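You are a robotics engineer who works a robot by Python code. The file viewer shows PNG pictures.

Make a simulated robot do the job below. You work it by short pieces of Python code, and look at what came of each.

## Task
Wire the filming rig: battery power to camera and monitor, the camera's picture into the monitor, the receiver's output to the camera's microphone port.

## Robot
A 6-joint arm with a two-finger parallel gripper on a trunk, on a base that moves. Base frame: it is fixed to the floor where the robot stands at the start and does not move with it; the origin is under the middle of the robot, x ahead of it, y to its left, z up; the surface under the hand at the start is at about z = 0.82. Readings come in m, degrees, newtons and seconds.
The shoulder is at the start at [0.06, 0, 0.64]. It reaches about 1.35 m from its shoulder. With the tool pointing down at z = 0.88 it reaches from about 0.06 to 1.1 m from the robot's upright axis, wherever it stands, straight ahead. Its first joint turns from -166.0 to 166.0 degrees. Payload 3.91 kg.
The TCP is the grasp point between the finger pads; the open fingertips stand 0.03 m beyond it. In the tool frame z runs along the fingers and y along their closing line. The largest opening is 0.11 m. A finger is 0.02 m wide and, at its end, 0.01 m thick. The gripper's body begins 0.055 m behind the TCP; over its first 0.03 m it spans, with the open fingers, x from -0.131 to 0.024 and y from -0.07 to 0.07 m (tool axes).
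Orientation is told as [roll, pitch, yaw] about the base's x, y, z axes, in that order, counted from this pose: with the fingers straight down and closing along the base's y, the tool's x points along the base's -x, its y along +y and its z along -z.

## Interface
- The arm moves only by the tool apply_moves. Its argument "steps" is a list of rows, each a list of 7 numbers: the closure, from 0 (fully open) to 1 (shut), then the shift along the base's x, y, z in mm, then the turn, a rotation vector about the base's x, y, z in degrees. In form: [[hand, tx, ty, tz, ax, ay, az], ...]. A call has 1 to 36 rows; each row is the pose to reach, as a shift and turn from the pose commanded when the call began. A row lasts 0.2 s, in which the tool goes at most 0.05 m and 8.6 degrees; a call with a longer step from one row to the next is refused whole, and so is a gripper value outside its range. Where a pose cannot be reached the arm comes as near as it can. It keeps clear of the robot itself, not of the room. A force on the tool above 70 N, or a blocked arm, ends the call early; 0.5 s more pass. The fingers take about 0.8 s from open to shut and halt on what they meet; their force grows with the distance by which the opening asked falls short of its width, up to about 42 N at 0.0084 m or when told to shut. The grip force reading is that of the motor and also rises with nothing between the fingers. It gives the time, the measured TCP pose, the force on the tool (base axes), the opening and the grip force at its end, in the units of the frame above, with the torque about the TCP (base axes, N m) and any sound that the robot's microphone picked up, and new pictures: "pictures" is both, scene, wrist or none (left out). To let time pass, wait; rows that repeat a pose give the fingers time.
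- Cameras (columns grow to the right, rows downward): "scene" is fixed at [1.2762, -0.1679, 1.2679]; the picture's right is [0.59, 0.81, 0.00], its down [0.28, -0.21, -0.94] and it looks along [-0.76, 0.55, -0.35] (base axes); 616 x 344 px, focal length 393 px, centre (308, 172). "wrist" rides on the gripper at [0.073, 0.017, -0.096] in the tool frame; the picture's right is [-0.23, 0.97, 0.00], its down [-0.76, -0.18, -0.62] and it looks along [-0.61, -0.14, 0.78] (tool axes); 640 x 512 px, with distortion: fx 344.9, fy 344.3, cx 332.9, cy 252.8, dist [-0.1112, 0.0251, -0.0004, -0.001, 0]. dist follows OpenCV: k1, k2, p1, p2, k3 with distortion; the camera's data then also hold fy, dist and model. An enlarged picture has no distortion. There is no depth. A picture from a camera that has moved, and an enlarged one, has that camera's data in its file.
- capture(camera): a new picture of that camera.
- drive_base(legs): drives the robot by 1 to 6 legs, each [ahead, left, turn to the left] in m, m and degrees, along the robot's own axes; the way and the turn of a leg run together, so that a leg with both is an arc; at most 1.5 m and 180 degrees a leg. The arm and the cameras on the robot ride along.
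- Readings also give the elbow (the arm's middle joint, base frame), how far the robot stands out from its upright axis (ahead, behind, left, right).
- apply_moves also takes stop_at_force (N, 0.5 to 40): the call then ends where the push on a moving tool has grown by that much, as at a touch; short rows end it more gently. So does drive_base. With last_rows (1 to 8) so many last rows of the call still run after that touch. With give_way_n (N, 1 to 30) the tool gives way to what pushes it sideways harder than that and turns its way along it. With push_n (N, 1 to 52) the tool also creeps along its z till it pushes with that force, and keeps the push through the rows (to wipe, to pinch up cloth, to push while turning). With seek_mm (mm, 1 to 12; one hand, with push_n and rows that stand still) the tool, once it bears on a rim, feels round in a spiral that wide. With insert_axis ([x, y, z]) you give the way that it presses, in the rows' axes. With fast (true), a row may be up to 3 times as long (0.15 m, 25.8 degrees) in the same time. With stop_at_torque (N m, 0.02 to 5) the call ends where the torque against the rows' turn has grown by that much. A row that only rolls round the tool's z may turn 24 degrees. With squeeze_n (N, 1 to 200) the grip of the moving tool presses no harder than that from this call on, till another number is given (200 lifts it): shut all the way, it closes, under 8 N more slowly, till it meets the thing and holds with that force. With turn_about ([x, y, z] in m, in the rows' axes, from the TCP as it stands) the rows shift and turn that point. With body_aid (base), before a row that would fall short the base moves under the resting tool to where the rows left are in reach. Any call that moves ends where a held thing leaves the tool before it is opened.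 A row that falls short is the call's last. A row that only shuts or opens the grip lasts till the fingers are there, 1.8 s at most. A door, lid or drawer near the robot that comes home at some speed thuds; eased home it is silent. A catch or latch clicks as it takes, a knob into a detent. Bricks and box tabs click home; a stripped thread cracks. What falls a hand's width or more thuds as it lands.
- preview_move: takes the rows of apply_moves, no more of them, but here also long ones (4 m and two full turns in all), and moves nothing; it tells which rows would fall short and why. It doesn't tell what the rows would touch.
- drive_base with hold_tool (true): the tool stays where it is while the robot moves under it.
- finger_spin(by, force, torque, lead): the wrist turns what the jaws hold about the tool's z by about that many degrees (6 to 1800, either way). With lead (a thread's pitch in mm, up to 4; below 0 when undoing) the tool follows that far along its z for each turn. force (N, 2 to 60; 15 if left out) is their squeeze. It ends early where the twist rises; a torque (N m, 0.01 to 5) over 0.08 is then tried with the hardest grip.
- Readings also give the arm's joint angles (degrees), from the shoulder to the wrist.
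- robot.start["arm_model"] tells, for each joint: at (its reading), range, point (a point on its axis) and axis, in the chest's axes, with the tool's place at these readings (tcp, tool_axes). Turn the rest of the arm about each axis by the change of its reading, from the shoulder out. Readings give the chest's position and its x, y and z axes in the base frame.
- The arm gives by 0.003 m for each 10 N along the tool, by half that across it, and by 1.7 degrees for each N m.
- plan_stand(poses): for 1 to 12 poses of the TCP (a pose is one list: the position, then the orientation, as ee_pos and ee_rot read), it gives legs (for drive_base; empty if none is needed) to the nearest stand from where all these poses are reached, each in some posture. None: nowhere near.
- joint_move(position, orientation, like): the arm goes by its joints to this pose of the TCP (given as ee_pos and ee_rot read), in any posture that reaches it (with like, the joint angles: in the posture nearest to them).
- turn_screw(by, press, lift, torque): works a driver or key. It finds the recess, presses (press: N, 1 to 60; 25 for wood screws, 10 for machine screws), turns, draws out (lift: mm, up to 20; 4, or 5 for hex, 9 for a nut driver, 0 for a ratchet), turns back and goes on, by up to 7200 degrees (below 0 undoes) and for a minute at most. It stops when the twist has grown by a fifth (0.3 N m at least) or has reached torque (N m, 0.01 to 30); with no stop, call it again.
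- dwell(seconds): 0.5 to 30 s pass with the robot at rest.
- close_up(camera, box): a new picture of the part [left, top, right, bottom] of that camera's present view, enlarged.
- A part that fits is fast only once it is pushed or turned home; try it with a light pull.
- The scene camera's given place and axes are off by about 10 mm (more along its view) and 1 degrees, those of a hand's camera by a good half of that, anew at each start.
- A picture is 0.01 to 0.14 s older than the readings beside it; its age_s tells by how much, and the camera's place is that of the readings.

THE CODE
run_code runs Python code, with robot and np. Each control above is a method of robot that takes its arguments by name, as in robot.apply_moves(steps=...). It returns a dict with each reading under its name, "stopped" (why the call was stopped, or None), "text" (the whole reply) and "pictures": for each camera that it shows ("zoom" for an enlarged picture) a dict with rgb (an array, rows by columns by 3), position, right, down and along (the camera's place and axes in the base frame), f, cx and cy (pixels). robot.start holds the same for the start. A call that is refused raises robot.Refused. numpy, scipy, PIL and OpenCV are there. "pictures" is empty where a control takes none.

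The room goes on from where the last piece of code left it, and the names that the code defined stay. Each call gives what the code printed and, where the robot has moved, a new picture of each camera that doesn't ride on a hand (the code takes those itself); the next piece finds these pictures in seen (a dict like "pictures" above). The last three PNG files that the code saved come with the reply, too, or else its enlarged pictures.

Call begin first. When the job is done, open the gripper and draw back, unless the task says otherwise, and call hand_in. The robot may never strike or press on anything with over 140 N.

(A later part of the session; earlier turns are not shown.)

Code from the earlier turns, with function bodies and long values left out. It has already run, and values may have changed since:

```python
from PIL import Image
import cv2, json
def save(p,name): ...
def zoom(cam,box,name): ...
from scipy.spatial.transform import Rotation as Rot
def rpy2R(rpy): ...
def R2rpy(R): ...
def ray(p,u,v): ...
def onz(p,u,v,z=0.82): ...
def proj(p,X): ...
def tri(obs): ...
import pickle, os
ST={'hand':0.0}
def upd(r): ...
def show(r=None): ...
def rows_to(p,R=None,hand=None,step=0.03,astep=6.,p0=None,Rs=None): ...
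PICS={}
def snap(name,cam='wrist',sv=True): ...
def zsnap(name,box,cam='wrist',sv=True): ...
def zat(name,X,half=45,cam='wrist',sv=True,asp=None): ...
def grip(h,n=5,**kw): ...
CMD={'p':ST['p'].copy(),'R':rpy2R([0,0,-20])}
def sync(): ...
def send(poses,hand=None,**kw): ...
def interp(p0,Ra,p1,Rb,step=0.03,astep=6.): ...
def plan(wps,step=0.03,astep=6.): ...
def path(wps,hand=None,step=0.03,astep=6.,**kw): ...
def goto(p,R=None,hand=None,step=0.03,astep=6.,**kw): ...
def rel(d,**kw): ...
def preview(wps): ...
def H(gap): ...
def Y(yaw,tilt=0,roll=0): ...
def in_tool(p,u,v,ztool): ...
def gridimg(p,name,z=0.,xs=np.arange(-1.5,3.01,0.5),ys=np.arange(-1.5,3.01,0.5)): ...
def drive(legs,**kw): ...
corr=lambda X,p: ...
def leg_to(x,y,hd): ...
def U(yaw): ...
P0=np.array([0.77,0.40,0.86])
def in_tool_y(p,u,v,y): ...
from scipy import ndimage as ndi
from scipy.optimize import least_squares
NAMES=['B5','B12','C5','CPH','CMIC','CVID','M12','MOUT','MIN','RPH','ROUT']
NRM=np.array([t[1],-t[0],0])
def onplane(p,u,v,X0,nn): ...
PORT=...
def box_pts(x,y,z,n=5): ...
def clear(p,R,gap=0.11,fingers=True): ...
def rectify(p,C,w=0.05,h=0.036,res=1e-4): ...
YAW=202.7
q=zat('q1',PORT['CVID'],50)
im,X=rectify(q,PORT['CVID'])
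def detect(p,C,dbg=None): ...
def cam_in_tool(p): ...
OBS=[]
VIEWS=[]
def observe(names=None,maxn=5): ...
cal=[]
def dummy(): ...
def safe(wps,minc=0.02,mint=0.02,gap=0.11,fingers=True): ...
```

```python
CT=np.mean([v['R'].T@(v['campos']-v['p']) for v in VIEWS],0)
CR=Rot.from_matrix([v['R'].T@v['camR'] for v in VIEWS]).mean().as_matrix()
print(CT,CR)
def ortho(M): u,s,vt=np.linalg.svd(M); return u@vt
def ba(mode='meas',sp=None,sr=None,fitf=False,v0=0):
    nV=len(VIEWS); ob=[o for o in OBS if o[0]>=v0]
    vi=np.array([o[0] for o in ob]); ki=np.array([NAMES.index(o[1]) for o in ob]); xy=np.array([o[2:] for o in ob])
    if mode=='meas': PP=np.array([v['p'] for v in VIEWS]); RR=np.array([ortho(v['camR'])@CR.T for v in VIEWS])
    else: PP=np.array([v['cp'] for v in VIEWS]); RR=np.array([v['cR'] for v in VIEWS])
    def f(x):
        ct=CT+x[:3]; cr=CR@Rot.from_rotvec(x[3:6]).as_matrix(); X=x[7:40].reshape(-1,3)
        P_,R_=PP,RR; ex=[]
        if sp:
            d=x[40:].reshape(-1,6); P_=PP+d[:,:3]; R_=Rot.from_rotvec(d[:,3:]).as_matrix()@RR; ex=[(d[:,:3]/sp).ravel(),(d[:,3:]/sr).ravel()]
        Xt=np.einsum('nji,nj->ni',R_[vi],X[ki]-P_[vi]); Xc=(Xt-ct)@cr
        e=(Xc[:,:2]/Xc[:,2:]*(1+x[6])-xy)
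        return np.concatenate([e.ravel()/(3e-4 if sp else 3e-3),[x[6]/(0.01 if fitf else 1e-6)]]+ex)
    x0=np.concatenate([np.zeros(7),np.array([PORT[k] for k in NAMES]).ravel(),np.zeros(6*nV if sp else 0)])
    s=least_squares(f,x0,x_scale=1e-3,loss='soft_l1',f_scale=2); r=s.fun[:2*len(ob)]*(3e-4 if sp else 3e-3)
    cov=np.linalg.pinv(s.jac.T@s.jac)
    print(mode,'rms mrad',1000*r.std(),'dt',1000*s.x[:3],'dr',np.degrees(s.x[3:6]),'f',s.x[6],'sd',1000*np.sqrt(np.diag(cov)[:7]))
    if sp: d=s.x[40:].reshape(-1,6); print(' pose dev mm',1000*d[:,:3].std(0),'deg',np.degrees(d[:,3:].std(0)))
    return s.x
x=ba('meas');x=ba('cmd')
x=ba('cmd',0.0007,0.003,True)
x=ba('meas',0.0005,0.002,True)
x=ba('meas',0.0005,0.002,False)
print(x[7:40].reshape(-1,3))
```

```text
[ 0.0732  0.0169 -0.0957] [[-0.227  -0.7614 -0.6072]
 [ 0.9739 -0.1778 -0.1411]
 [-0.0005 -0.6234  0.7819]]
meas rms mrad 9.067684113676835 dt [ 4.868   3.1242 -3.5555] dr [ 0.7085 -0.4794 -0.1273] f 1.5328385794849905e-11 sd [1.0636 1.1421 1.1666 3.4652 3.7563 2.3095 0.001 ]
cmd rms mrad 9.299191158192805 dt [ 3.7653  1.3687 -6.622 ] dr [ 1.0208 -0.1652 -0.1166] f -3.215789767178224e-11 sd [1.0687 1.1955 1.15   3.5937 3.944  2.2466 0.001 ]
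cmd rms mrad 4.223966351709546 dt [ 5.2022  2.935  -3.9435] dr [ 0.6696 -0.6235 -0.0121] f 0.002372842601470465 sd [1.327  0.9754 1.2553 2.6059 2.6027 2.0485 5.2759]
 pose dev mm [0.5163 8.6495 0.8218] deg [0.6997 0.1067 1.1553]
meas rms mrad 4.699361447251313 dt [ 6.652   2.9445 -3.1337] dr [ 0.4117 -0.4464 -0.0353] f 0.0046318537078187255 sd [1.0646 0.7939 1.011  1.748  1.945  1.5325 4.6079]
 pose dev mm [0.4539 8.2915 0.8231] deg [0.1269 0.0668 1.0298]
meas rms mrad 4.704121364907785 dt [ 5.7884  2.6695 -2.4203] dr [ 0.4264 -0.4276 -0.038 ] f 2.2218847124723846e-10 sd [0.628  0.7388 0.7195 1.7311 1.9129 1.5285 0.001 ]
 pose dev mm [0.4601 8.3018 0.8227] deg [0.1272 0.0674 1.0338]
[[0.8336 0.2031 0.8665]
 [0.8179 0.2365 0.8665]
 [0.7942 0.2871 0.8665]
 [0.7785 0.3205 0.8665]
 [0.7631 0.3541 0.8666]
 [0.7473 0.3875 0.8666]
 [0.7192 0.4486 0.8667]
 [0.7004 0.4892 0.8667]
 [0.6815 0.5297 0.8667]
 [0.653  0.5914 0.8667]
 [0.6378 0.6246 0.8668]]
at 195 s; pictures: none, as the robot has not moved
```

```python
d=x[40:].reshape(-1,6); print(np.round(1000*np.linalg.norm(d[:,:3],axis=1),1))
Xp=x[7:40].reshape(-1,3)
keep=[]
for o in OBS:
    v=VIEWS[o[0]]; Xt=(ortho(v['camR'])@CR.T).T@(Xp[NAMES.index(o[1])]-v['p']); Xc=(Xt-CT-x[:3])@(CR@Rot.from_rotvec(x[3:6]).as_matrix())
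    e=np.linalg.norm(Xc[:2]/Xc[2]-o[2:])*Xc[2]
    if e>0.005: print('out',o[:2],e)
    else: keep.append(o)
OBS[:]=keep
x=ba('meas');x=ba('cmd')
x=ba('cmd',0.0007,0.003,True)
x=ba('meas',0.0005,0.002,True)
x=ba('meas',0.0005,0.002,False)
Xp=x[7:40].reshape(-1,3);print(Xp)
c=Xp.mean(0); u,s,vt=np.linalg.svd(Xp-c); t=vt[0]*np.sign(vt[0][1]); print(t,np.degrees(np.arctan2(t[1],t[0]))+90,1000*(Xp-Xp[0])@t,1000*(Xp-c)@np.array([t[1],-t[0],0]))
```

```text
[ 0.4  1.2  0.4  0.7  0.8  1.1  0.6  0.7  0.8  1.1  1.2  0.9  1.5  0.9 36.7  0.9  0.6  0.6  0.8 11.7]
out (14, 'ROUT') 0.035148223770377685
out (19, 'CMIC') 0.02070645998103284
out (19, 'M12') 0.01973182955308339
meas rms mrad 2.0261929554706 dt [ 5.8069  4.8125 -2.7631] dr [ 0.3464 -0.7911 -0.1627] f 9.559416422257483e-12 sd [1.077  1.1105 1.178  3.5166 3.6166 2.3065 0.001 ]
cmd rms mrad 2.064687428626598 dt [ 4.749   3.4593 -5.5913] dr [ 0.6422 -0.5456 -0.1495] f -2.4340015289938213e-11 sd [1.0763 1.1865 1.1623 3.6273 3.9039 2.2709 0.001 ]
cmd rms mrad 0.06121954723726544 dt [ 6.2683  2.3177 -2.5101] dr [ 0.4315 -0.4658 -0.0609] f -0.0029929257783244158 sd [1.2892 0.9361 1.1844 2.295  2.4802 1.98   5.0617]
 pose dev mm [0.2847 0.3708 0.3573] deg [0.1028 0.083  0.0788]
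meas rms mrad 0.05583922122430082 dt [ 7.0899  2.9631 -2.214 ] dr [ 0.2686 -0.3932 -0.1018] f -9.738855990095101e-05 sd [1.0362 0.7528 0.9622 1.5927 1.8437 1.5027 4.3629]
 pose dev mm [0.3352 0.4906 0.418 ] deg [0.0274 0.0469 0.06  ]
meas rms mrad 0.05585357882884923 dt [ 7.1089  2.9688 -2.2288] dr [ 0.2682 -0.3936 -0.1017] f -5.121475515695385e-12 sd [0.5945 0.7071 0.6978 1.5612 1.8175 1.5008 0.001 ]
 pose dev mm [0.3351 0.4907 0.4181] deg [0.0274 0.0469 0.0599]
[[0.8344 0.2031 0.866 ]
 [0.8186 0.2364 0.8661]
 [0.7948 0.287  0.8661]
 [0.7791 0.3204 0.8661]
 [0.7634 0.3539 0.8662]
 [0.7476 0.3874 0.8662]
 [0.7188 0.4485 0.8662]
 [0.6998 0.4892 0.8663]
 [0.6807 0.5299 0.8663]
 [0.6517 0.592  0.8664]
 [0.636  0.6255 0.8665]]
[-0.4251  0.9051  0.0009] 205.1575656864855 [  0.      36.8907  92.7623 129.7154 166.704  203.6954 271.2348 316.2514 361.2075 429.7108 466.7216] [ 0.1394  0.054  -0.0464 -0.04   -0.0101 -0.0407 -0.1607 -0.0597 -0.0551  0.0672  0.1521]
at 195 s; pictures: none, as the robot has not moved
```

```python
CTc=CT+x[:3]; CRc=CR@Rot.from_rotvec(x[3:6]).as_matrix()
TAN=np.array([t[0],t[1],0]);TAN/=np.linalg.norm(TAN); NRM=np.array([TAN[1],-TAN[0],0]); YAW=float(np.degrees(np.arctan2(-NRM[1],-NRM[0]))%360); UP=np.array([0,0,1.])
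PORT={k:Xp[i]-NRM*((Xp[i]-c)@NRM) for i,k in enumerate(NAMES)}
A=PORT['B5'].copy()
RIG=[(-0.022,0.06,0.075,0.925),(0.07,0.23,0.085,0.955),(0.245,0.39,0.045,0.975),(0.405,0.49,0.055,0.92),(0.405,0.49,0.055,0.975)]
def fixcam(p,cam):
    if cam=='wrist':
        Rm=ortho(np.stack([p['right'],p['down'],p['along']],1))@CR.T
        Pm=ST['p'] if np.linalg.norm(ST['p']-CMD['p'])>0.003 else 0.5*(ST['p']+CMD['p'])
        M=Rm@CRc; p['position']=Pm+Rm@CTc; p['right'],p['down'],p['along']=M[:,0],M[:,1],M[:,2]; p['ee']=(Pm.copy(),Rm)
    else:
        p['ee']=(ST['p'].copy(),ST['R'].copy())
        if 'SC' in globals(): p['position']=SC[0].copy(); p['right'],p['down'],p['along']=SC[1][:,0],SC[1][:,1],SC[1][:,2]
    return p
def snap(name,cam='wrist',sv=True,flip=False):
    p=fixcam(robot.capture(camera=cam)['pictures'][cam],cam); PICS[name]=p
    if sv: save(p,name+'.png')
    return p
def zsnap(name,box,cam='wrist',sv=True):
    p=fixcam(robot.close_up(camera=cam,box=[int(b) for b in box])['pictures']['zoom'],cam); PICS[name]=p
    if sv: save(p,name+'.png')
    return p
with open('cal.pkl','wb') as f: pickle.dump(dict(CT=CT,CR=CR,CTc=CTc,CRc=CRc,PORT=PORT),f)
print(YAW,CTc,CRc)
wps=[(CMD['p']+[0.02,0,0.05],None),([0.92,0.33,0.96],Y(240,10)),([0.915,0.325,0.885],Y(279,0))]
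print(safe(wps)); r=path(wps); show()
snap('w1'); zat('w1z',[0.915,0.335,0.826],65)
```

```text
205.15756568648547 [ 0.0804  0.0199 -0.098 ] [[-0.2298 -0.7647 -0.6021]
 [ 0.9732 -0.1767 -0.147 ]
 [ 0.006  -0.6197  0.7848]]
(np.True_, array([0.0402, 0.035 ]))
pos [0.9144 0.3241 0.8835] rot [0.0, 0.2, -81.1] F [0.5, -0.9, 0.2] T [-0.01, 0.01, 0.03] gap 0.1099 gF 0.1 q [-12.0, -6.9, 0.0, 116.8, -0.2, 70.0, -62.8] stopped None
at 201 s; pictures: scene, w1.png, w1z.png
```

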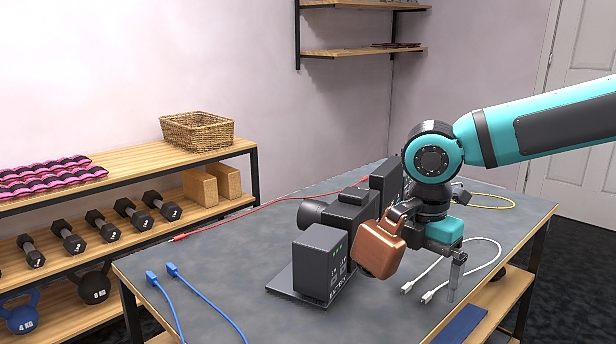

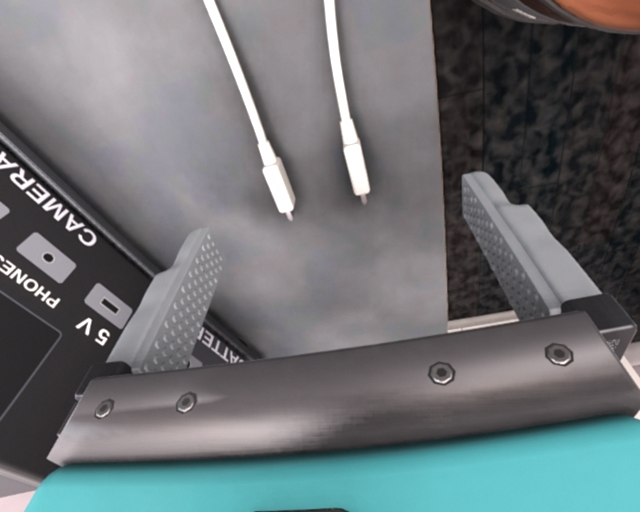

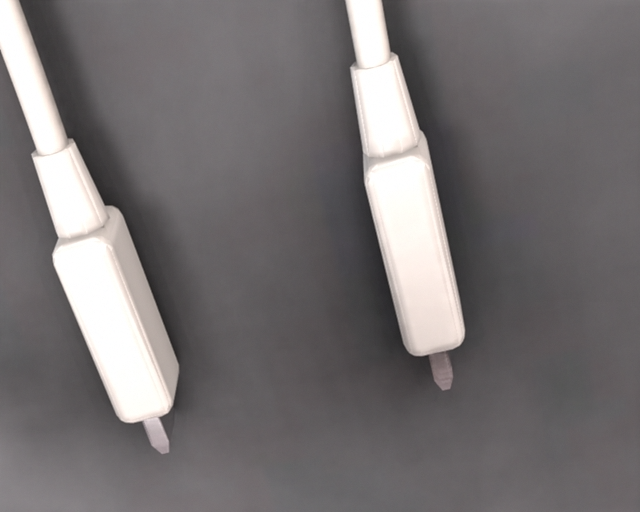

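```python
wps=[(CMD['p']+[0.0,0,0.04],None),([0.90,0.32,0.92],Y(190,10)),([0.905,0.322,0.875],Y(190,20))]
print(safe(wps)); r=path(wps); show()
zat('w2z',[0.92,0.335,0.826],65)
p=PICS['w1z']
for nme,uv in dict(a=(55,252),b=(107,237),c=(118,420),d=(170,408),tip=(164,449),e=(366,175),f=(427,160),g=(407,354),h=(463,343),tip2=(446,386)).items(): print(nme,onz(p,*uv,0.8315))
```

```text
(np.False_, array([0.017 , 0.0234]))
pos [0.9053 0.3224 0.8745] rot [0.2, -19.8, -170.0] F [-0.7, 0.4, 0.5] T [0.02, 0.0, 0.02] gap 0.1099 gF 0.1 q [-15.1, -11.5, 0.0, 123.4, -11.8, 51.1, 35.0] stopped None
a [0.883  0.3412 0.8315]
b [0.8897 0.3427 0.8315]
c [0.8865 0.317  0.8315]
d [0.8937 0.3183 0.8315]
tip [0.892  0.312  0.8315]
e [0.9215 0.3481 0.8315]
f [0.9287 0.3493 0.8315]
g [0.9254 0.3241 0.8315]
h [0.9326 0.3251 0.8315]
tip2 [0.9303 0.319  0.8315]
at 205 s; pictures: scene, w2z.png
```

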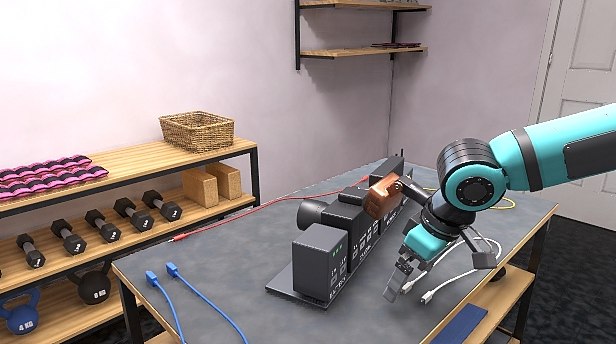

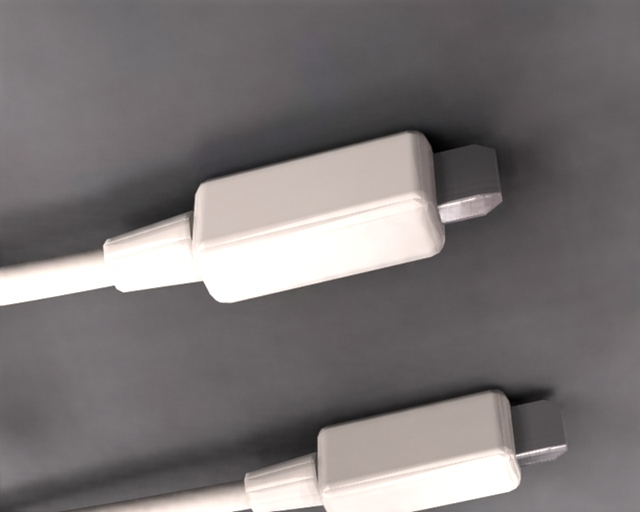

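```python
PL={'white':dict(L=.025,W=.0125,T=.007,tl=.007,tw=.0083,tt=.0026,round=False),
    'blue':dict(L=.030,W=.021,T=.011,tl=.009,tw=.014,tt=.0046,round=False),
    'yellow':dict(L=.026,W=.011,T=.011,tl=.0095,tw=.0055,tt=.0055,round=True),
    'red':dict(L=.025,W=.011,T=.011,tl=.013,tw=.0035,tt=.0035,round=True)}
def plugR(yaw,roll=0,pitch=0):
    # columns: axis, wide dir, thin dir ; pitch>0 nose up
    return Rot.from_euler('xyz',[roll,-pitch,yaw],degrees=True).as_matrix()
def wire(m):
    segs=[]
    for x0,x1,w,t in [(-m['L'],0,m['W'],m['T']),(0,m['tl'],m['tw'],m['tt'])]:
        if m['round']: ring=[(w/2*np.cos(a),w/2*np.sin(a)) for a in np.linspace(0,2*np.pi,25)[:-1]]
        else: ring=[(w/2,t/2),(-w/2,t/2),(-w/2,-t/2),(w/2,-t/2)]
        for i,(a,b) in enumerate(ring):
            c,d=ring[(i+1)%len(ring)]
            segs+=[((x0,a,b),(x0,c,d)),((x1,a,b),(x1,c,d))]
            if not m['round'] or i%6==0: segs.append(((x0,a,b),(x1,a,b)))
    return np.array(segs)
def overlay(p,items,name,scale=1):
    im=np.ascontiguousarray(p['rgb']).copy()
    if scale!=1: im=cv2.resize(im,None,fx=scale,fy=scale,interpolation=cv2.INTER_CUBIC)
    for it in items:
        if len(it)==3:
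            m,F,R=it; sg=wire(PL[m])@R.T+F
        else: sg=it[0]
        uv=(proj(p,sg.reshape(-1,3)).reshape(-1,2,2)+0.5)*scale-0.5
        for a,b in uv: cv2.line(im,tuple(np.round(a*16).astype(int)),tuple(np.round(b*16).astype(int)),(0,255,0) if len(it)==3 else (255,0,255),1,cv2.LINE_AA,4)
    if name: Image.fromarray(im).save(name)
    return im
w1z,w2z=PICS['w1z'],PICS['w2z']
print(tri([(w1z,446,388),(w2z,503,196)]),tri([(w1z,165,451),(w2z,567,447)]),tri([(w1z,463,343),(w2z,430,203)]),tri([(w1z,427,160),(w2z,200,252)]))
WA=(np.array([0.9292,0.3243,0.82625]),plugR(279,90)); WB=(np.array([0.8903,0.317,0.82625]),plugR(279.5,90))
overlay(w1z,[('white',*WA),('white',*WB)],'o1.png'); overlay(w2z,[('white',*WA),('white',*WB)],'o2.png')
```

```text
(array([0.93  , 0.316 , 0.8287]), [np.float64(1.01), np.float64(1.01)]) (array([0.891 , 0.309 , 0.8288]), [np.float64(0.92), np.float64(0.92)]) (array([0.932 , 0.3237, 0.8312]), [np.float64(1.25), np.float64(1.25)]) (array([0.928 , 0.3479, 0.8306]), [np.float64(1.27), np.float64(1.27)])
at 205 s; pictures: o1.png, o2.png
```

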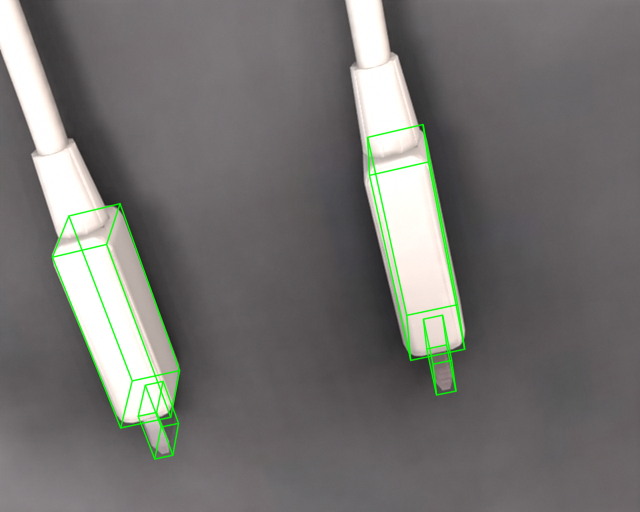

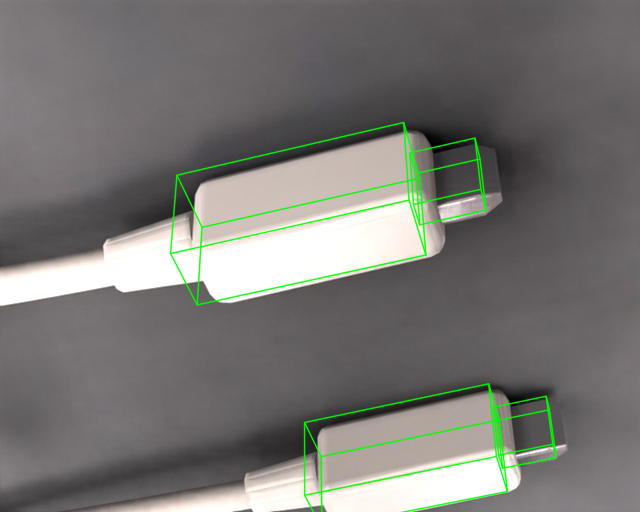

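```python
def spath(wps,minc=0.012,mint=0.0,**kw):
    gap=0.11*(1-(kw.get('hand') if kw.get('hand') is not None else ST['hand']))
    ok,cl=safe(wps,minc,mint,max(gap,ST['r']['finger_gap']))
    if not ok: raise RuntimeError(f'unsafe {cl}')
    return path(wps,**kw)
print('edge',onz(PICS['w1'],437,100),onz(PICS['w1'],447,330))
ax=U(279); cA=np.array([0.9290,0.3233,0])-0.0125*ax; lat=U(189)
gap=0.066
st=cA+lat*(gap/2-0.0035-0.005)
r=spath([(CMD['p']+[0.01,0,0.04],None),(st+[0,0,0.91],Y(279))],hand=H(gap))
r=spath([(st+[0,0,0.859],Y(279))],step=0.01); show()
zat('k1',cA+[0,0,0.826],45)
for i in range(2):
    r=rel(lat*(0.008 if i==0 else 0.007),step=0.0015); zat(f'k{i+2}',cA+[0,0,0.826],45)
show()
```

```text
edge [0.965  0.3643 0.82  ] [0.9897 0.201  0.82  ]
pos [0.9024 0.3302 0.8591] rot [0.0, 0.1, -81.1] F [-0.4, -0.3, 0.2] T [-0.01, 0.01, 0.02] gap 0.0664 gF 0.0 q [-10.5, -5.7, 0.0, 118.4, 0.0, 67.1, -64.4] stopped None
pos [0.8878 0.3303 0.8582] rot [0.1, 0.1, -81.1] F [0.2, 0.1, 0.9] T [0.0, 0.0, 0.01] gap 0.0664 gF 0.2 q [-9.7, -4.4, 0.0, 117.2, 0.0, 67.0, -65.2] stopped None
at 214 s; pictures: scene, k1.png, k2.png, k3.png
```

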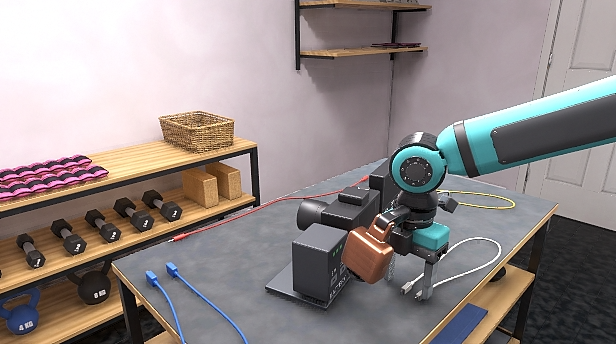

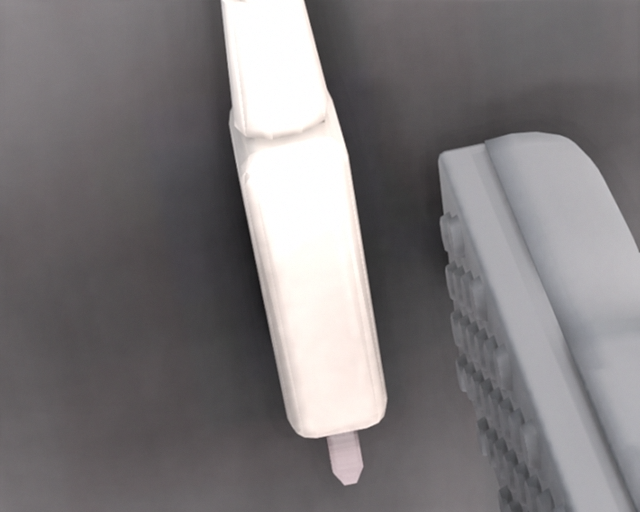

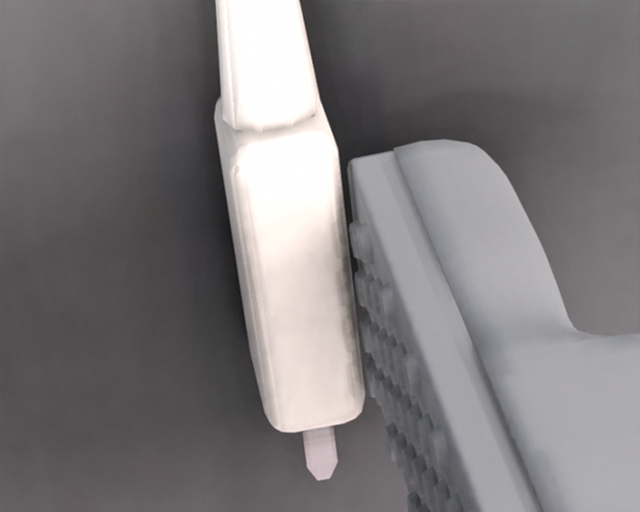

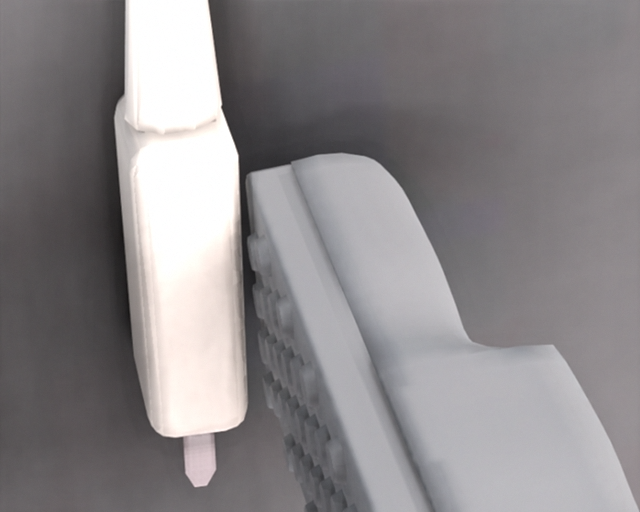

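```python
r=rel(-lat*0.004,step=0.002); r=rel([0,0,0.03])
def touch_table(xy,R,z0):
    spath([([xy[0],xy[1],z0+0.006],R)],step=0.015)
    r=goto([xy[0],xy[1],z0-0.006],step=0.001,stop_at_force=2.5); zs=[ST['p'][2]]; Fz=r['force'][2]
    for i in range(2):
        r=rel([0,0,0.0]); zs.append(ST['p'][2])
    print('touch z',np.round(zs,4),'cmd',CMD['p'][2],'F',r['force']); rel([0,0,0.02]); return np.mean(zs)
r=spath([([0.925,0.27,0.89],Y(279))],hand=H(0.006)); grip(H(0.006),3)
touch_table([0.925,0.26],Y(279),0.85)
f=zsnap('fz',[270,170,400,274])
r=spath([([0.92,0.335,0.885],Y(279))],hand=H(0.024)); grip(H(0.024),3)
zat('k4',[0.92,0.335,0.826],50)
```

```text
STOP: stopped in row 8: the force on the tool changed by as much as was asked; the commanded pose now lies on the row's line, as far along as the tool got
touch z [0.8497 0.8497 0.8497] cmd 0.8497 F [-0.1, 0.1, 0.8]
at 224 s; pictures: scene, fz.png, k4.png
```

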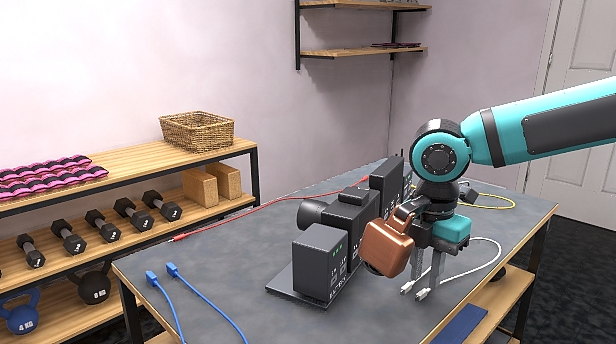

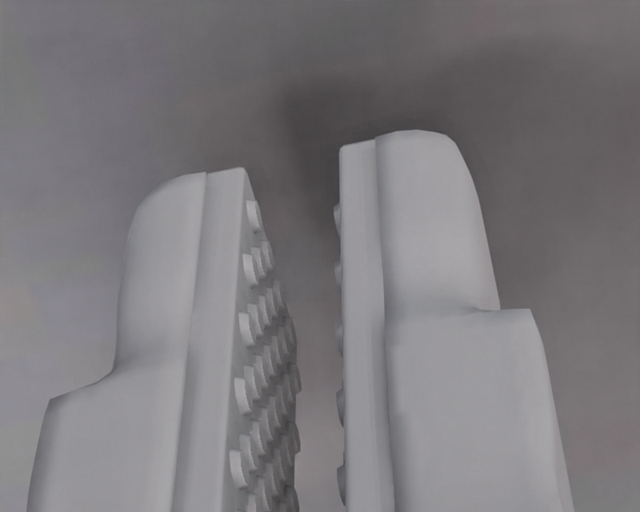

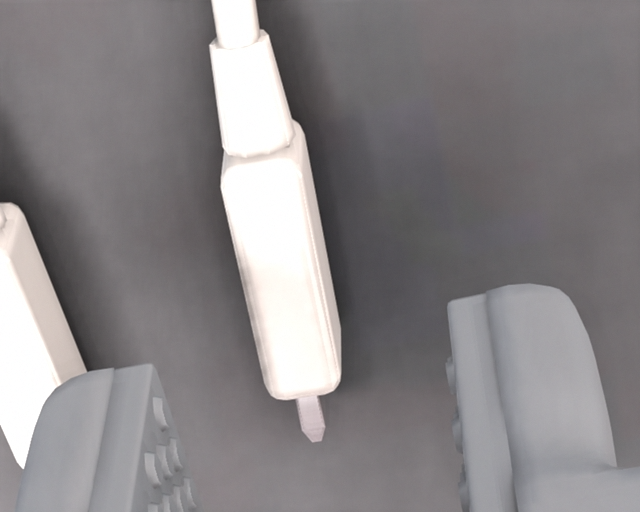

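```python
fz=PICS['fz'];k4=PICS['k4']
print(in_tool(fz,244,168,0.03),in_tool(fz,340,147,0.03),in_tool(k4,153,364,0.03),in_tool(k4,448,301,0.03))
w1=PICS['w1']; print(in_tool(w1,209,227,0.03),in_tool(w1,462,175,0.03))
a=onz(k4,261,165,0.8322); b=onz(k4,305,395,0.8322); print(a,b,np.linalg.norm(a-b),np.degrees(np.arctan2(*(b-a)[1::-1]))%360)
```

```text
[ 0.0095 -0.0035  0.03  ] [0.0096 0.0051 0.03  ] [ 0.0094 -0.012   0.03  ] [0.0097 0.0137 0.03  ]
[ 0.0094 -0.0554  0.03  ] [0.0097 0.0566 0.03  ]
[0.9157 0.3485 0.8322] [0.9177 0.3233 0.8322] 0.025316702580741535 274.6188378933181
at 224 s; pictures: none, as the robot has not moved
```

```python
FING=[((244-fz['cx'])/fz['f'],(168-fz['cy'])/fz['f'],(340-fz['cx'])/fz['f'],(147-fz['cy'])/fz['f']),((153-k4['cx'])/k4['f'],(364-k4['cy'])/k4['f'],(448-k4['cx'])/k4['f'],(301-k4['cy'])/k4['f'])]
def ba2(sp=0.00035,sr=0.0012):
    nV=len(VIEWS); ob=OBS
    vi=np.array([o[0] for o in ob]); ki=np.array([NAMES.index(o[1]) for o in ob]); xy=np.array([o[2:] for o in ob])
    PP=np.array([0.5*(v['p']+v['cp']) for v in VIEWS]); RR=np.array([ortho(v['camR'])@CR.T for v in VIEWS])
    def f(x):
        ct=CT+x[:3]; cr=CR@Rot.from_rotvec(x[3:6]).as_matrix(); X=x[6:39].reshape(-1,3)
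        d=x[39:].reshape(-1,6); P_=PP+d[:,:3]; R_=Rot.from_rotvec(d[:,3:]).as_matrix()@RR
        Xt=np.einsum('nji,nj->ni',R_[vi],X[ki]-P_[vi]); Xc=(Xt-ct)@cr
        e=(Xc[:,:2]/Xc[:,2:]-xy); fe=[]
        for a,b,c_,d_ in FING:
            q=[ct+v*(0.03-ct[2])/v[2] for v in (cr@[a,b,1],cr@[c_,d_,1])]
            fe+=[(q[0][1]+q[1][1])/2/1e-4,((q[0][0]+q[1][0])/2-0.0098)/4e-4]
        return np.concatenate([e.ravel()/1e-4,(d[:,:3]/sp).ravel(),(d[:,3:]/sr).ravel(),fe])
    x0=np.concatenate([np.zeros(6),np.array([PORT[k] for k in NAMES]).ravel(),np.zeros(6*nV)])
    s=least_squares(f,x0,x_scale=1e-3); d=s.x[39:].reshape(-1,6)
    print(1000*s.x[:3],np.degrees(s.x[3:6]),1000*d[:,:3].std(0),np.degrees(d[:,3:].std(0)),s.fun[-4:]); return s.x
x=ba2(); Xp=x[6:39].reshape(-1,3)
CTc=CT+x[:3]; CRc=CR@Rot.from_rotvec(x[3:6]).as_matrix()
c=Xp.mean(0); u,s,vt=np.linalg.svd(Xp-c); t=vt[0]*np.sign(vt[0][1])
TAN=np.array([t[0],t[1],0]);TAN/=np.linalg.norm(TAN); NRM=np.array([TAN[1],-TAN[0],0]); YAW=float(np.degrees(np.arctan2(-NRM[1],-NRM[0]))%360)
PORT={k:Xp[i]-NRM*((Xp[i]-c)@NRM) for i,k in enumerate(NAMES)}; A=PORT['B5'].copy(); print(YAW,Xp)
k4=zat('k4',[0.92,0.335,0.826],50,sv=False)
cA=0.5*(a+b)-0.0008*ST['R'][:,1]; yawA=274.6
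r=spath([([cA[0],cA[1],0.8575],Y(yawA))],step=0.006); show()
r=grip(1.0,7,squeeze_n=12); show()
zat('k5',cA,45)
```

```text
[ 7.4582  2.0912 -2.5008] [ 0.2932 -0.3553 -0.1071] [0.2475 0.3691 0.2939] [0.0264 0.0296 0.0449] [ 0.1906 -0.0641  0.4577 -0.0417]
205.2042383933839 [[0.8346 0.2036 0.8659]
 [0.8189 0.237  0.8659]
 [0.795  0.2876 0.866 ]
 [0.7792 0.3211 0.866 ]
 [0.7635 0.3546 0.866 ]
 [0.7477 0.3881 0.8661]
 [0.7188 0.4493 0.8661]
 [0.6997 0.4901 0.8661]
 [0.6804 0.5309 0.8662]
 [0.6513 0.5931 0.8663]
 [0.6355 0.6267 0.8664]]
pos [0.9173 0.3357 0.8589] rot [0.1, 0.3, -85.6] F [0.2, 0.8, -0.6] T [0.02, 0.01, 0.01] gap 0.0241 gF 0.0 q [-11.0, -6.9, 0.0, 119.6, -0.2, 67.5, -59.4] stopped None
pos [0.9171 0.3357 0.8586] rot [0.1, 0.2, -85.6] F [0.0, -0.9, 0.3] T [0.02, 0.0, 0.0] gap 0.0071 gF 28.5 q [-10.9, -6.9, 0.0, 119.6, -0.1, 67.4, -59.5] stopped None
at 229 s; pictures: scene, k5.png
```

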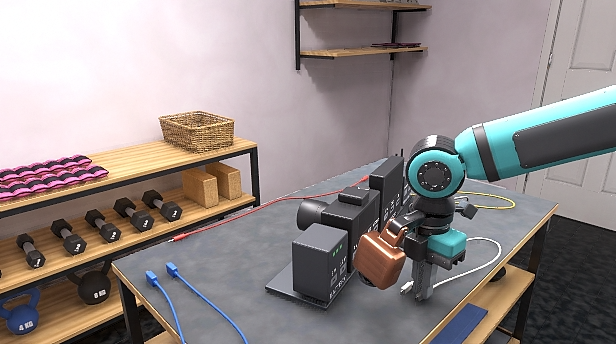

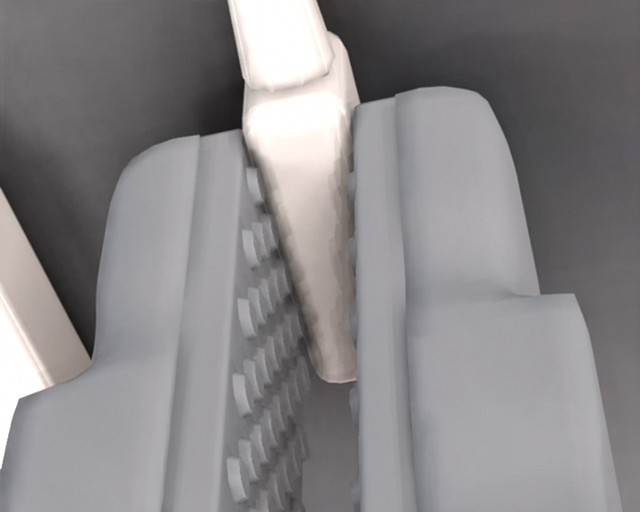

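```python
def Raxis(a,deg): return Rot.from_rotvec(np.asarray(a)/np.linalg.norm(a)*np.radians(deg)).as_matrix()
TIP=np.array([0,0,0.03])
def about_tip(tip,R0_,axis,degs): return [(tip-(Raxis(axis,d)@R0_)@TIP,Raxis(axis,d)@R0_) for d in degs]
R1=CMD['R'].copy(); tip0=CMD['p']+R1@TIP
tip1=tip0+[0.008,0.001,0.012]
wps=about_tip(tip1,R1,U(yawA),np.linspace(0,-50,11))
preview(wps[-1:])
r=spath(wps,step=0.01); show()
r=rel([0,0,-0.016],step=0.001,stop_at_force=2); show(); print('tip',ST['p']+ST['R']@TIP)
zat('k6',ST['p']+ST['R']@TIP,45)
zat('k7',ST['p']+ST['R']@TIP,28,'scene')
```

```text
every row is in reach
pos [0.9471 0.3386 0.8598] rot [-49.8, 0.1, -85.5] F [0.6, -1.5, -0.4] T [-0.01, 0.01, 0.01] gap 0.0071 gF 29.5 q [-26.6, -19.4, 0.0, 138.0, -60.4, 39.2, -2.5] stopped None
STOP: stopped in row 11: the force on the tool changed by as much as was asked; the commanded pose now lies on the row's line, as far along as the tool got
pos [0.9453 0.3381 0.8508] rot [-49.9, 0.0, -85.5] F [-0.5, -0.6, 1.7] T [0.0, 0.01, -0.03] gap 0.0071 gF 29.3 q [-26.6, -18.9, 0.0, 138.8, -61.8, 38.6, -0.8] stopped stopped in row 11: the force on the tool changed by as much as was asked; the commanded pose now lies on the row's line, as far along as the tool got
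tip [0.9224 0.3363 0.8315]
at 234 s; pictures: scene, k6.png, k7.png
```

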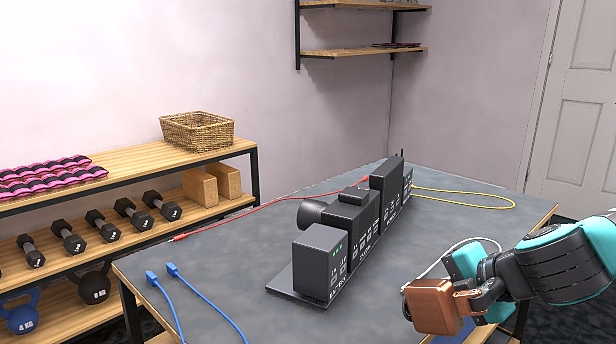

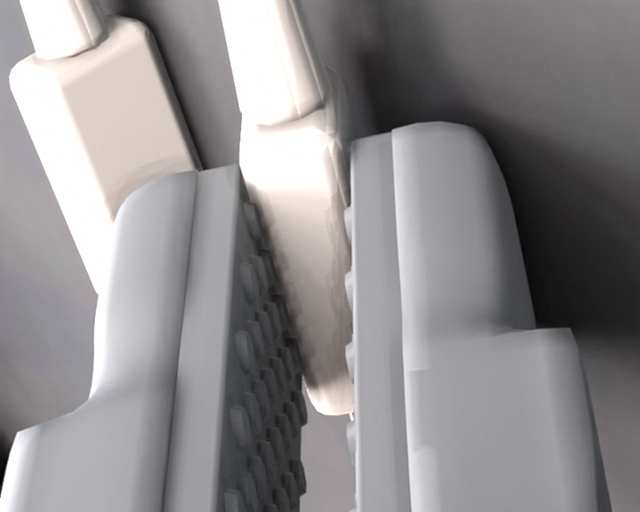

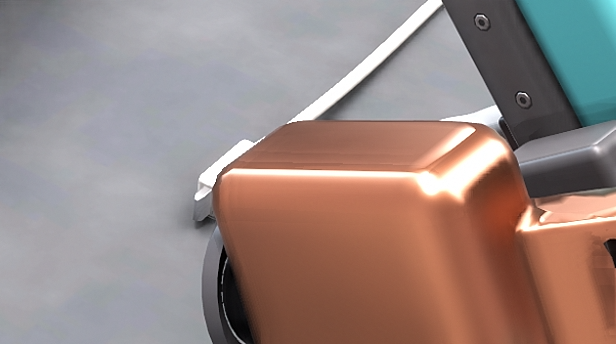

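```python
def rows_h(seq,**kw):
    """seq: list of (hand,p,R)"""
    rows=[[float(h),*map(float,(np.asarray(p)-CMD['p'])*1000),*map(float,Rot.from_matrix(R@CMD['R'].T).as_rotvec(degrees=True))] for h,p,R in seq]
    r=upd(robot.apply_moves(steps=rows,**kw)); ST['hand']=seq[-1][0]
    if r['stopped']: print('STOP',r['stopped']); sync()
    else: CMD['p']=np.array(seq[-1][1],float); CMD['R']=seq[-1][2].copy()
    return r
Rr=CMD['R'].copy(); p0=CMD['p'].copy(); upy=-Rr[:,1]*np.sign(-Rr[2,1]); upy=Rr[:,1]*np.sign(Rr[2,1]); out=U(yawA+90)
print(upy,out)
pa=p0+[0,0,0.0005]+upy*0.001; pb=p0+[0,0,0.0008]+upy*0.003
r=rows_h([(1.0,pa,Rr),(H(0.013),pb,Rr),(H(0.013),pb,Rr),(H(0.013),pb,Rr),(H(0.013),pb,Rr)]); show()
zat('k6',ST['p']+ST['R']@TIP,45)
r=rel(out*0.022,step=0.004); show()
zat('k7',cA+[0,0,-0.005],55)
r=rel([0,0,0.03]);
```

```text
[-0.6407 -0.0516  0.766 ] [0.9968 0.0802 0.    ]
pos [0.9445 0.3386 0.8536] rot [-49.8, 0.1, -85.5] F [0.1, -0.2, 0.3] T [0.03, 0.01, 0.05] gap 0.0129 gF 0.0 q [-26.4, -18.9, 0.0, 138.4, -61.3, 38.7, -1.4] stopped None
pos [0.9664 0.34   0.8528] rot [-49.8, 0.1, -85.4] F [-0.6, -0.4, 0.2] T [0.0, 0.01, 0.02] gap 0.0129 gF 0.1 q [-29.0, -20.6, 0.0, 139.6, -60.8, 40.9, -0.5] stopped None
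at 238 s; pictures: scene, k6.png, k7.png
```

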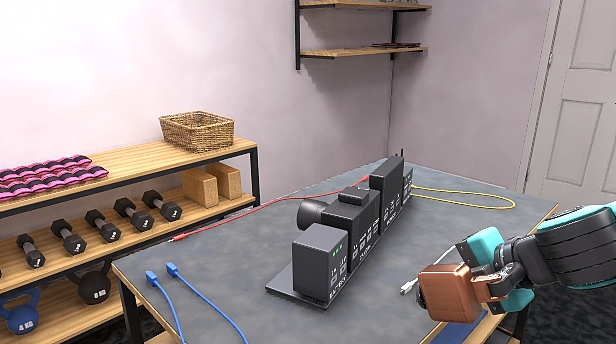

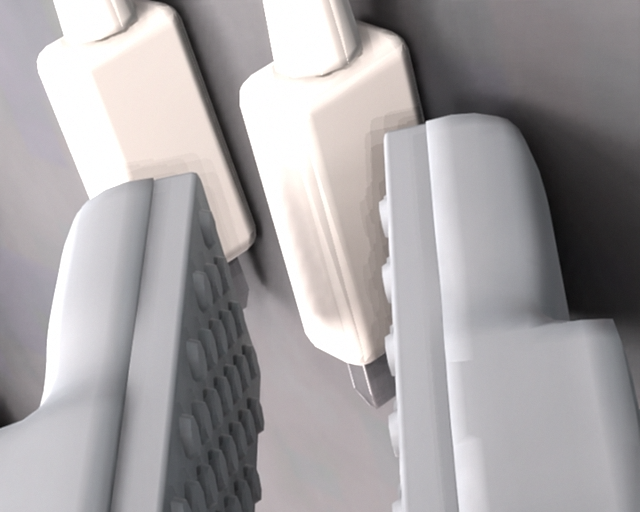

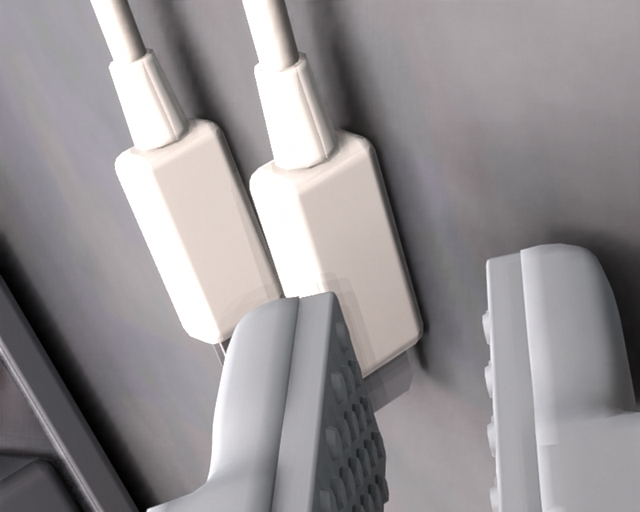

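```python
r=spath([([0.96,0.36,0.93],Y(275,0))],hand=H(0.03))
r=drive([[-0.14,0,0]],hold_tool=True); show()
r=spath([([0.91,0.39,0.91],Y(275,0))]); show()
p=snap('k8'); zat('k9',[0.91,0.37,0.822],90)
```

```text
base [1.509, 0.7027, -156.1] None
pos [0.96  0.358 0.928] rot [0.0, 0.0, -85.0] F [-0.1, 0.8, 0.3] T [0.06, 0.02, -0.04] gap 0.0298 gF 0.0 q [-8.9, -0.3, 0.0, 105.2, -0.1, 74.8, -62.0] stopped None
pos [0.9128 0.3911 0.9107] rot [0.1, -0.1, -85.0] F [0.1, -0.4, 0.7] T [-0.02, -0.01, 0.03] gap 0.0298 gF 0.0 q [-3.9, 2.5, 0.0, 104.0, 0.0, 73.2, -67.1] stopped None
at 245 s; pictures: scene, k8.png, k9.png
```

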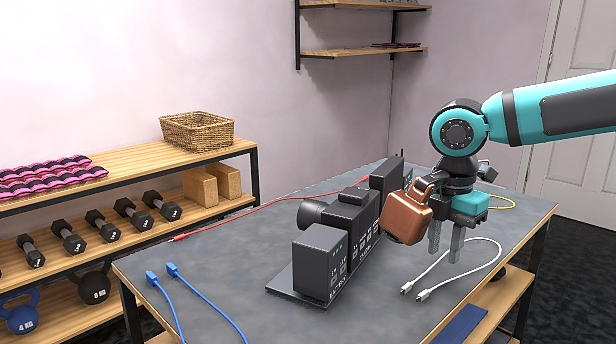

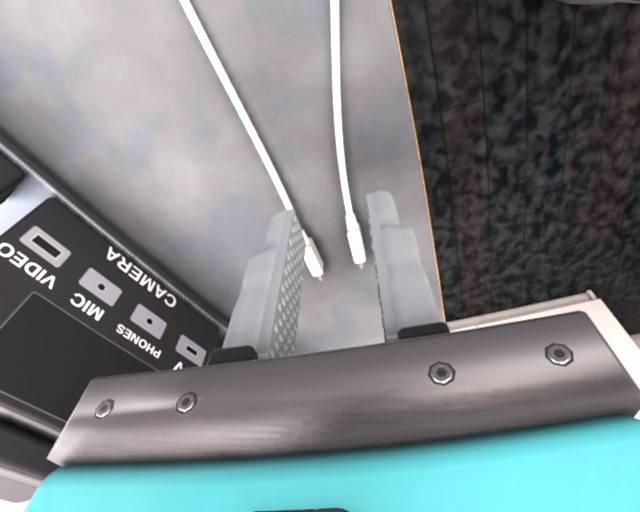

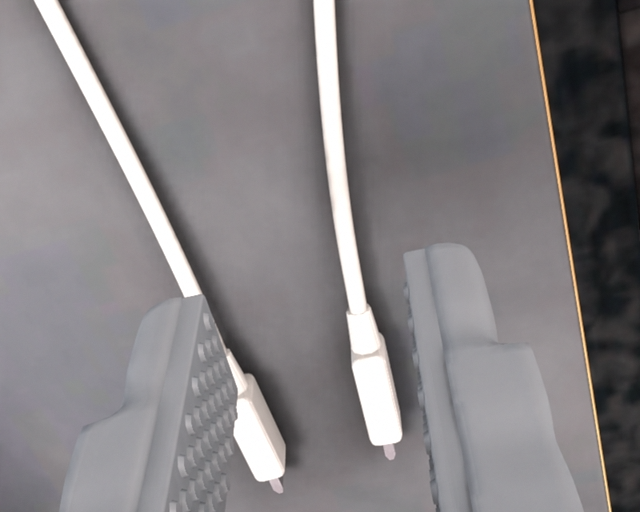

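```python
k9=PICS['k9']
pts=np.array([onz(k9,*uv,z) for uv,z in [((385,443),0.8322),((358,312),0.826),((346,240),0.825),((337,180),0.824),((329,100),0.823),((324,10),0.822)]]); print(pts)
print('edge',onz(k9,537,20),onz(k9,608,500))
EDGE0=onz(k9,537,20); e2=onz(k9,608,500); EDGE_T=U(278.6); EDGE_N=U(8.6)
def edge_d(X): return (EDGE0-np.asarray(X))[:2]@EDGE_N[:2]
g=0.5*(pts[2]+pts[3]); d=pts[2]-pts[3]; yw=np.degrees(np.arctan2(d[1],d[0]))%360; print(g,yw,edge_d(g))
r=spath([([g[0],g[1],0.87],Y(yw))],hand=H(0.02))
r=goto([g[0],g[1],0.8520],step=0.004,stop_at_force=3); show()
r=grip(1.0,7,squeeze_n=25); show()
R1=CMD['R'].copy(); tip0=CMD['p']+R1@TIP
tip1=tip0+[0.004,0.0,0.028]
wps=about_tip(tip1,R1,U(yw),np.linspace(0,-85,18))
preview(wps[::3]+wps[-1:])
```

```text
[[0.9199 0.3244 0.8322]
 [0.9174 0.3584 0.826 ]
 [0.9169 0.3762 0.825 ]
 [0.9167 0.3897 0.824 ]
 [0.9173 0.4062 0.823 ]
 [0.9186 0.4228 0.822 ]]
edge [0.9584 0.4147 0.82  ] [0.9775 0.2856 0.82  ]
[0.9168 0.383  0.8245] 270.804276939519 0.04583844806512825
pos [0.919  0.3849 0.8531] rot [0.2, 0.2, -89.3] F [-0.5, 0.0, 0.1] T [-0.01, -0.01, 0.0] gap 0.0207 gF 0.0 q [-4.8, 3.9, 0.0, 108.7, -0.1, 67.4, -61.8] stopped None
pos [0.9193 0.3851 0.8531] rot [0.2, 0.1, -89.3] F [-0.9, -0.4, 0.2] T [0.0, 0.02, -0.02] gap 0.0031 gF 27.0 q [-4.7, 3.9, 0.0, 108.7, 0.0, 67.4, -61.8] stopped None
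every row is in reach
at 249 s; pictures: scene
```

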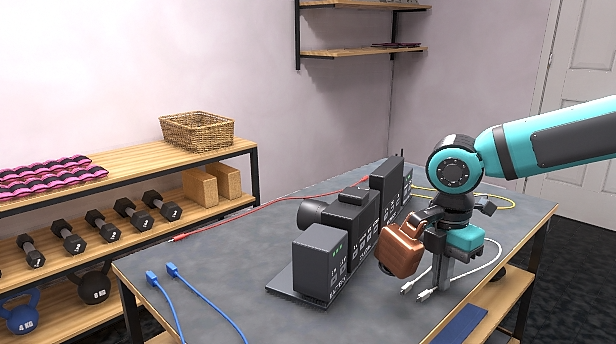

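```python
TC=np.array([1.0215,0.0,0.82])  # near-right corner, refined below
TC=EDGE0+EDGE_T*((np.array([1.025,0.003,0.82])-EDGE0)@EDGE_T); print(TC)
BODY=np.vstack([box_pts((-0.024,0.024),(-0.07,0.07),(-0.11,-0.055)),box_pts((-0.131,-0.09),(-0.037,0.037),(-0.11,-0.055)),box_pts((-0.05,-0.02),(-0.02,0.02),(-0.11,-0.06),3),
   np.array([[x,y,z] for x,z in [(0.089,-0.09),(0.106,-0.115),(0.085,-0.14),(0.06,-0.112)] for y in (0.0,0.02,0.04)]),box_pts((-0.045,0.045),(-0.055,0.055),(-0.25,-0.16),3)])
def clear(p,R,gap=0.11,fingers=True):
    pts=BODY
    if fingers: pts=np.vstack([pts]+[box_pts((-0.01,0.01),(s*gap/2,s*(gap/2+t)),z,3) for s in (1,-1) for t,z in ((0.0117,(0.01,0.03)),(0.016,(-0.055,0.01)))])
    X=p+pts@R.T; s=(X-A)@TAN; d=-(X-A)@NRM; best=1
    for i,(s0,s1,dp,top) in enumerate(RIG):
        d0=0.015 if i==4 else 0
        e=np.stack([np.maximum(np.maximum(s0-s,s-s1),0),np.maximum(np.maximum(d0-d,d-dp),0),np.maximum(X[:,2]-top,0)],1)
        best=min(best,np.linalg.norm(e,axis=1).min())
    ox=(X-TC)@EDGE_N; oy=(X-TC)@EDGE_T
    tb=np.maximum(np.maximum(ox,oy),X[:,2]-0.82)
    return round(best,4),round(tb.min(),4)
FILT={'on':True}
_send=send
def send(poses,hand=None,**kw):
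    r=_send(poses,hand,**kw)
    if FILT['on'] and not r['stopped'] and np.linalg.norm(r['force'])<2.5:
        e=ST['p']-CMD['p']
        if np.linalg.norm(e)<0.005: CMD['p']=CMD['p']+0.4*e
    return r
r=spath(wps[:10],step=0.01); show(); snap('k10')
r=spath(wps[10:],step=0.01); show(); snap('k11')
zsnap('k12',[380,215,540,320],'scene')
```

```text
[1.0208 0.0024 0.82  ]
pos [0.9441 0.3856 0.8703] rot [-45.1, 0.1, -89.2] F [-0.8, 0.3, -0.3] T [-0.09, -0.01, 0.01] gap 0.0031 gF 26.7 q [-14.6, -8.3, 0.0, 126.1, -50.4, 34.4, -16.5] stopped None
pos [0.9515 0.3835 0.8541] rot [-85.3, 0.0, -89.5] F [0.4, 0.0, 1.0] T [-0.01, -0.02, 0.0] gap 0.0029 gF 26.5 q [-20.4, -4.1, 0.0, 140.2, -123.8, 56.1, 54.7] stopped None
at 254 s; pictures: scene, k10.png, k11.png, k12.png
```

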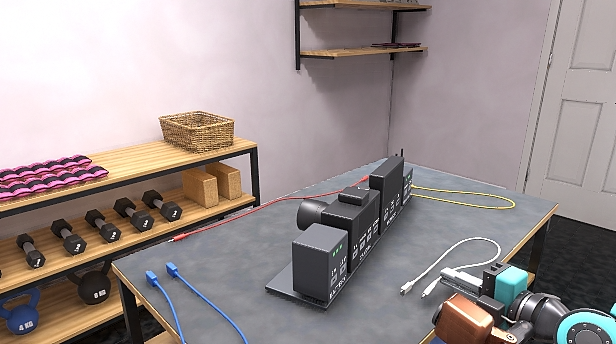

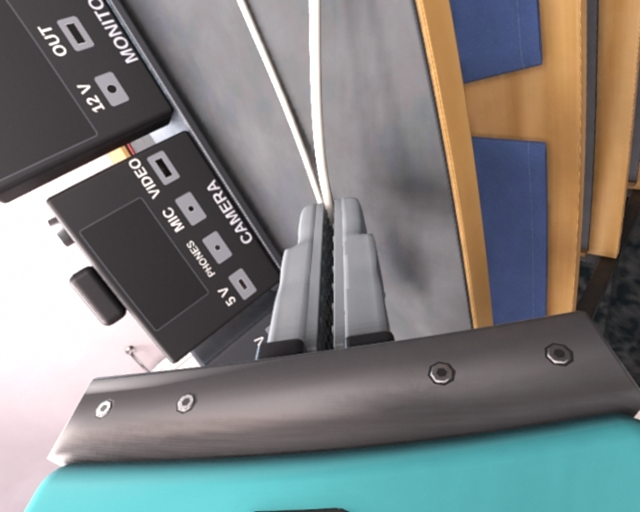

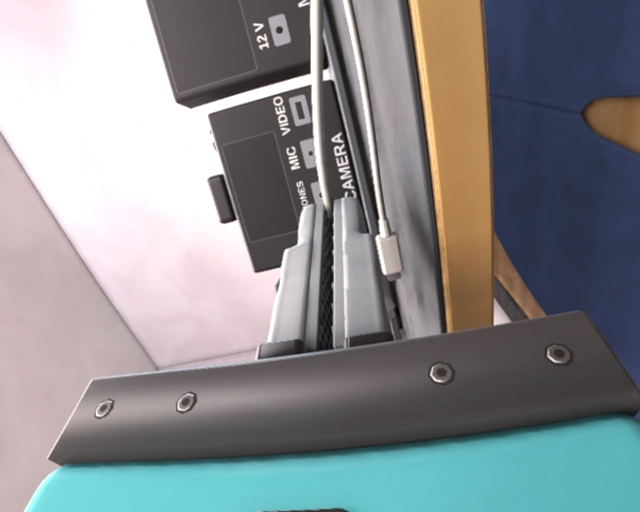

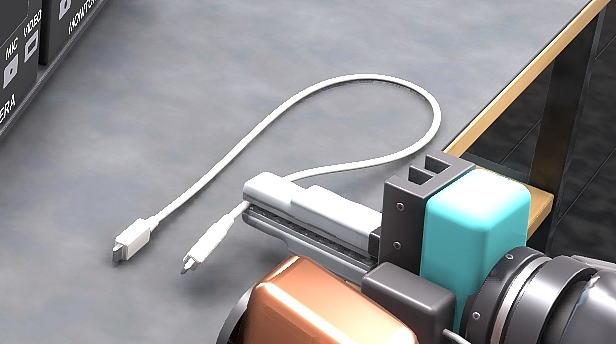

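```python
r=rel([0,0,-0.02],step=0.001,stop_at_force=2); show(); print('tip',ST['p']+ST['R']@TIP)
zsnap('k12',[395,265,460,305],'scene')
Rr=CMD['R'].copy(); p0=CMD['p'].copy(); upy=Rr[:,1]*np.sign(Rr[2,1]); out=U(yw+90)
pa=p0+[0,0,0.0005]+upy*0.001; pb=p0+[0,0,0.0008]+upy*0.003
r=rows_h([(1.0,pa,Rr),(H(0.009),pb,Rr),(H(0.009),pb,Rr),(H(0.009),pb,Rr),(H(0.009),pb,Rr)]); show()
zsnap('k13',[395,265,460,305],'scene')
r=rel(out*0.016,step=0.003); show()
zsnap('k14',[395,265,460,305],'scene')
```

```text
STOP: stopped in row 20: the force on the tool changed by as much as was asked; the commanded pose now lies on the row's line, as far along as the tool got
pos [0.9511 0.3838 0.8356] rot [-85.3, 0.0, -89.5] F [0.9, -0.3, 1.4] T [-0.07, -0.01, 0.0] gap 0.0028 gF 26.7 q [-20.4, -2.6, 0.0, 141.1, -125.1, 57.5, 57.1] stopped stopped in row 20: the force on the tool changed by as much as was asked; the commanded pose now lies on the row's line, as far along as the tool got
tip [0.9212 0.3835 0.8331]
pos [0.9517 0.3841 0.8394] rot [-85.1, 0.1, -89.5] F [-0.6, -0.6, 0.2] T [0.03, 0.02, 0.0] gap 0.0094 gF 0.0 q [-20.4, -3.0, 0.0, 140.9, -124.7, 57.1, 56.5] stopped None
pos [0.9684 0.3829 0.8405] rot [-85.1, 0.1, -89.4] F [0.3, -0.2, 0.2] T [0.02, 0.0, 0.0] gap 0.0094 gF 0.1 q [-22.0, -4.0, 0.0, 142.0, -123.2, 58.0, 55.7] stopped None
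at 261 s; pictures: scene, k12.png, k13.png, k14.png
```

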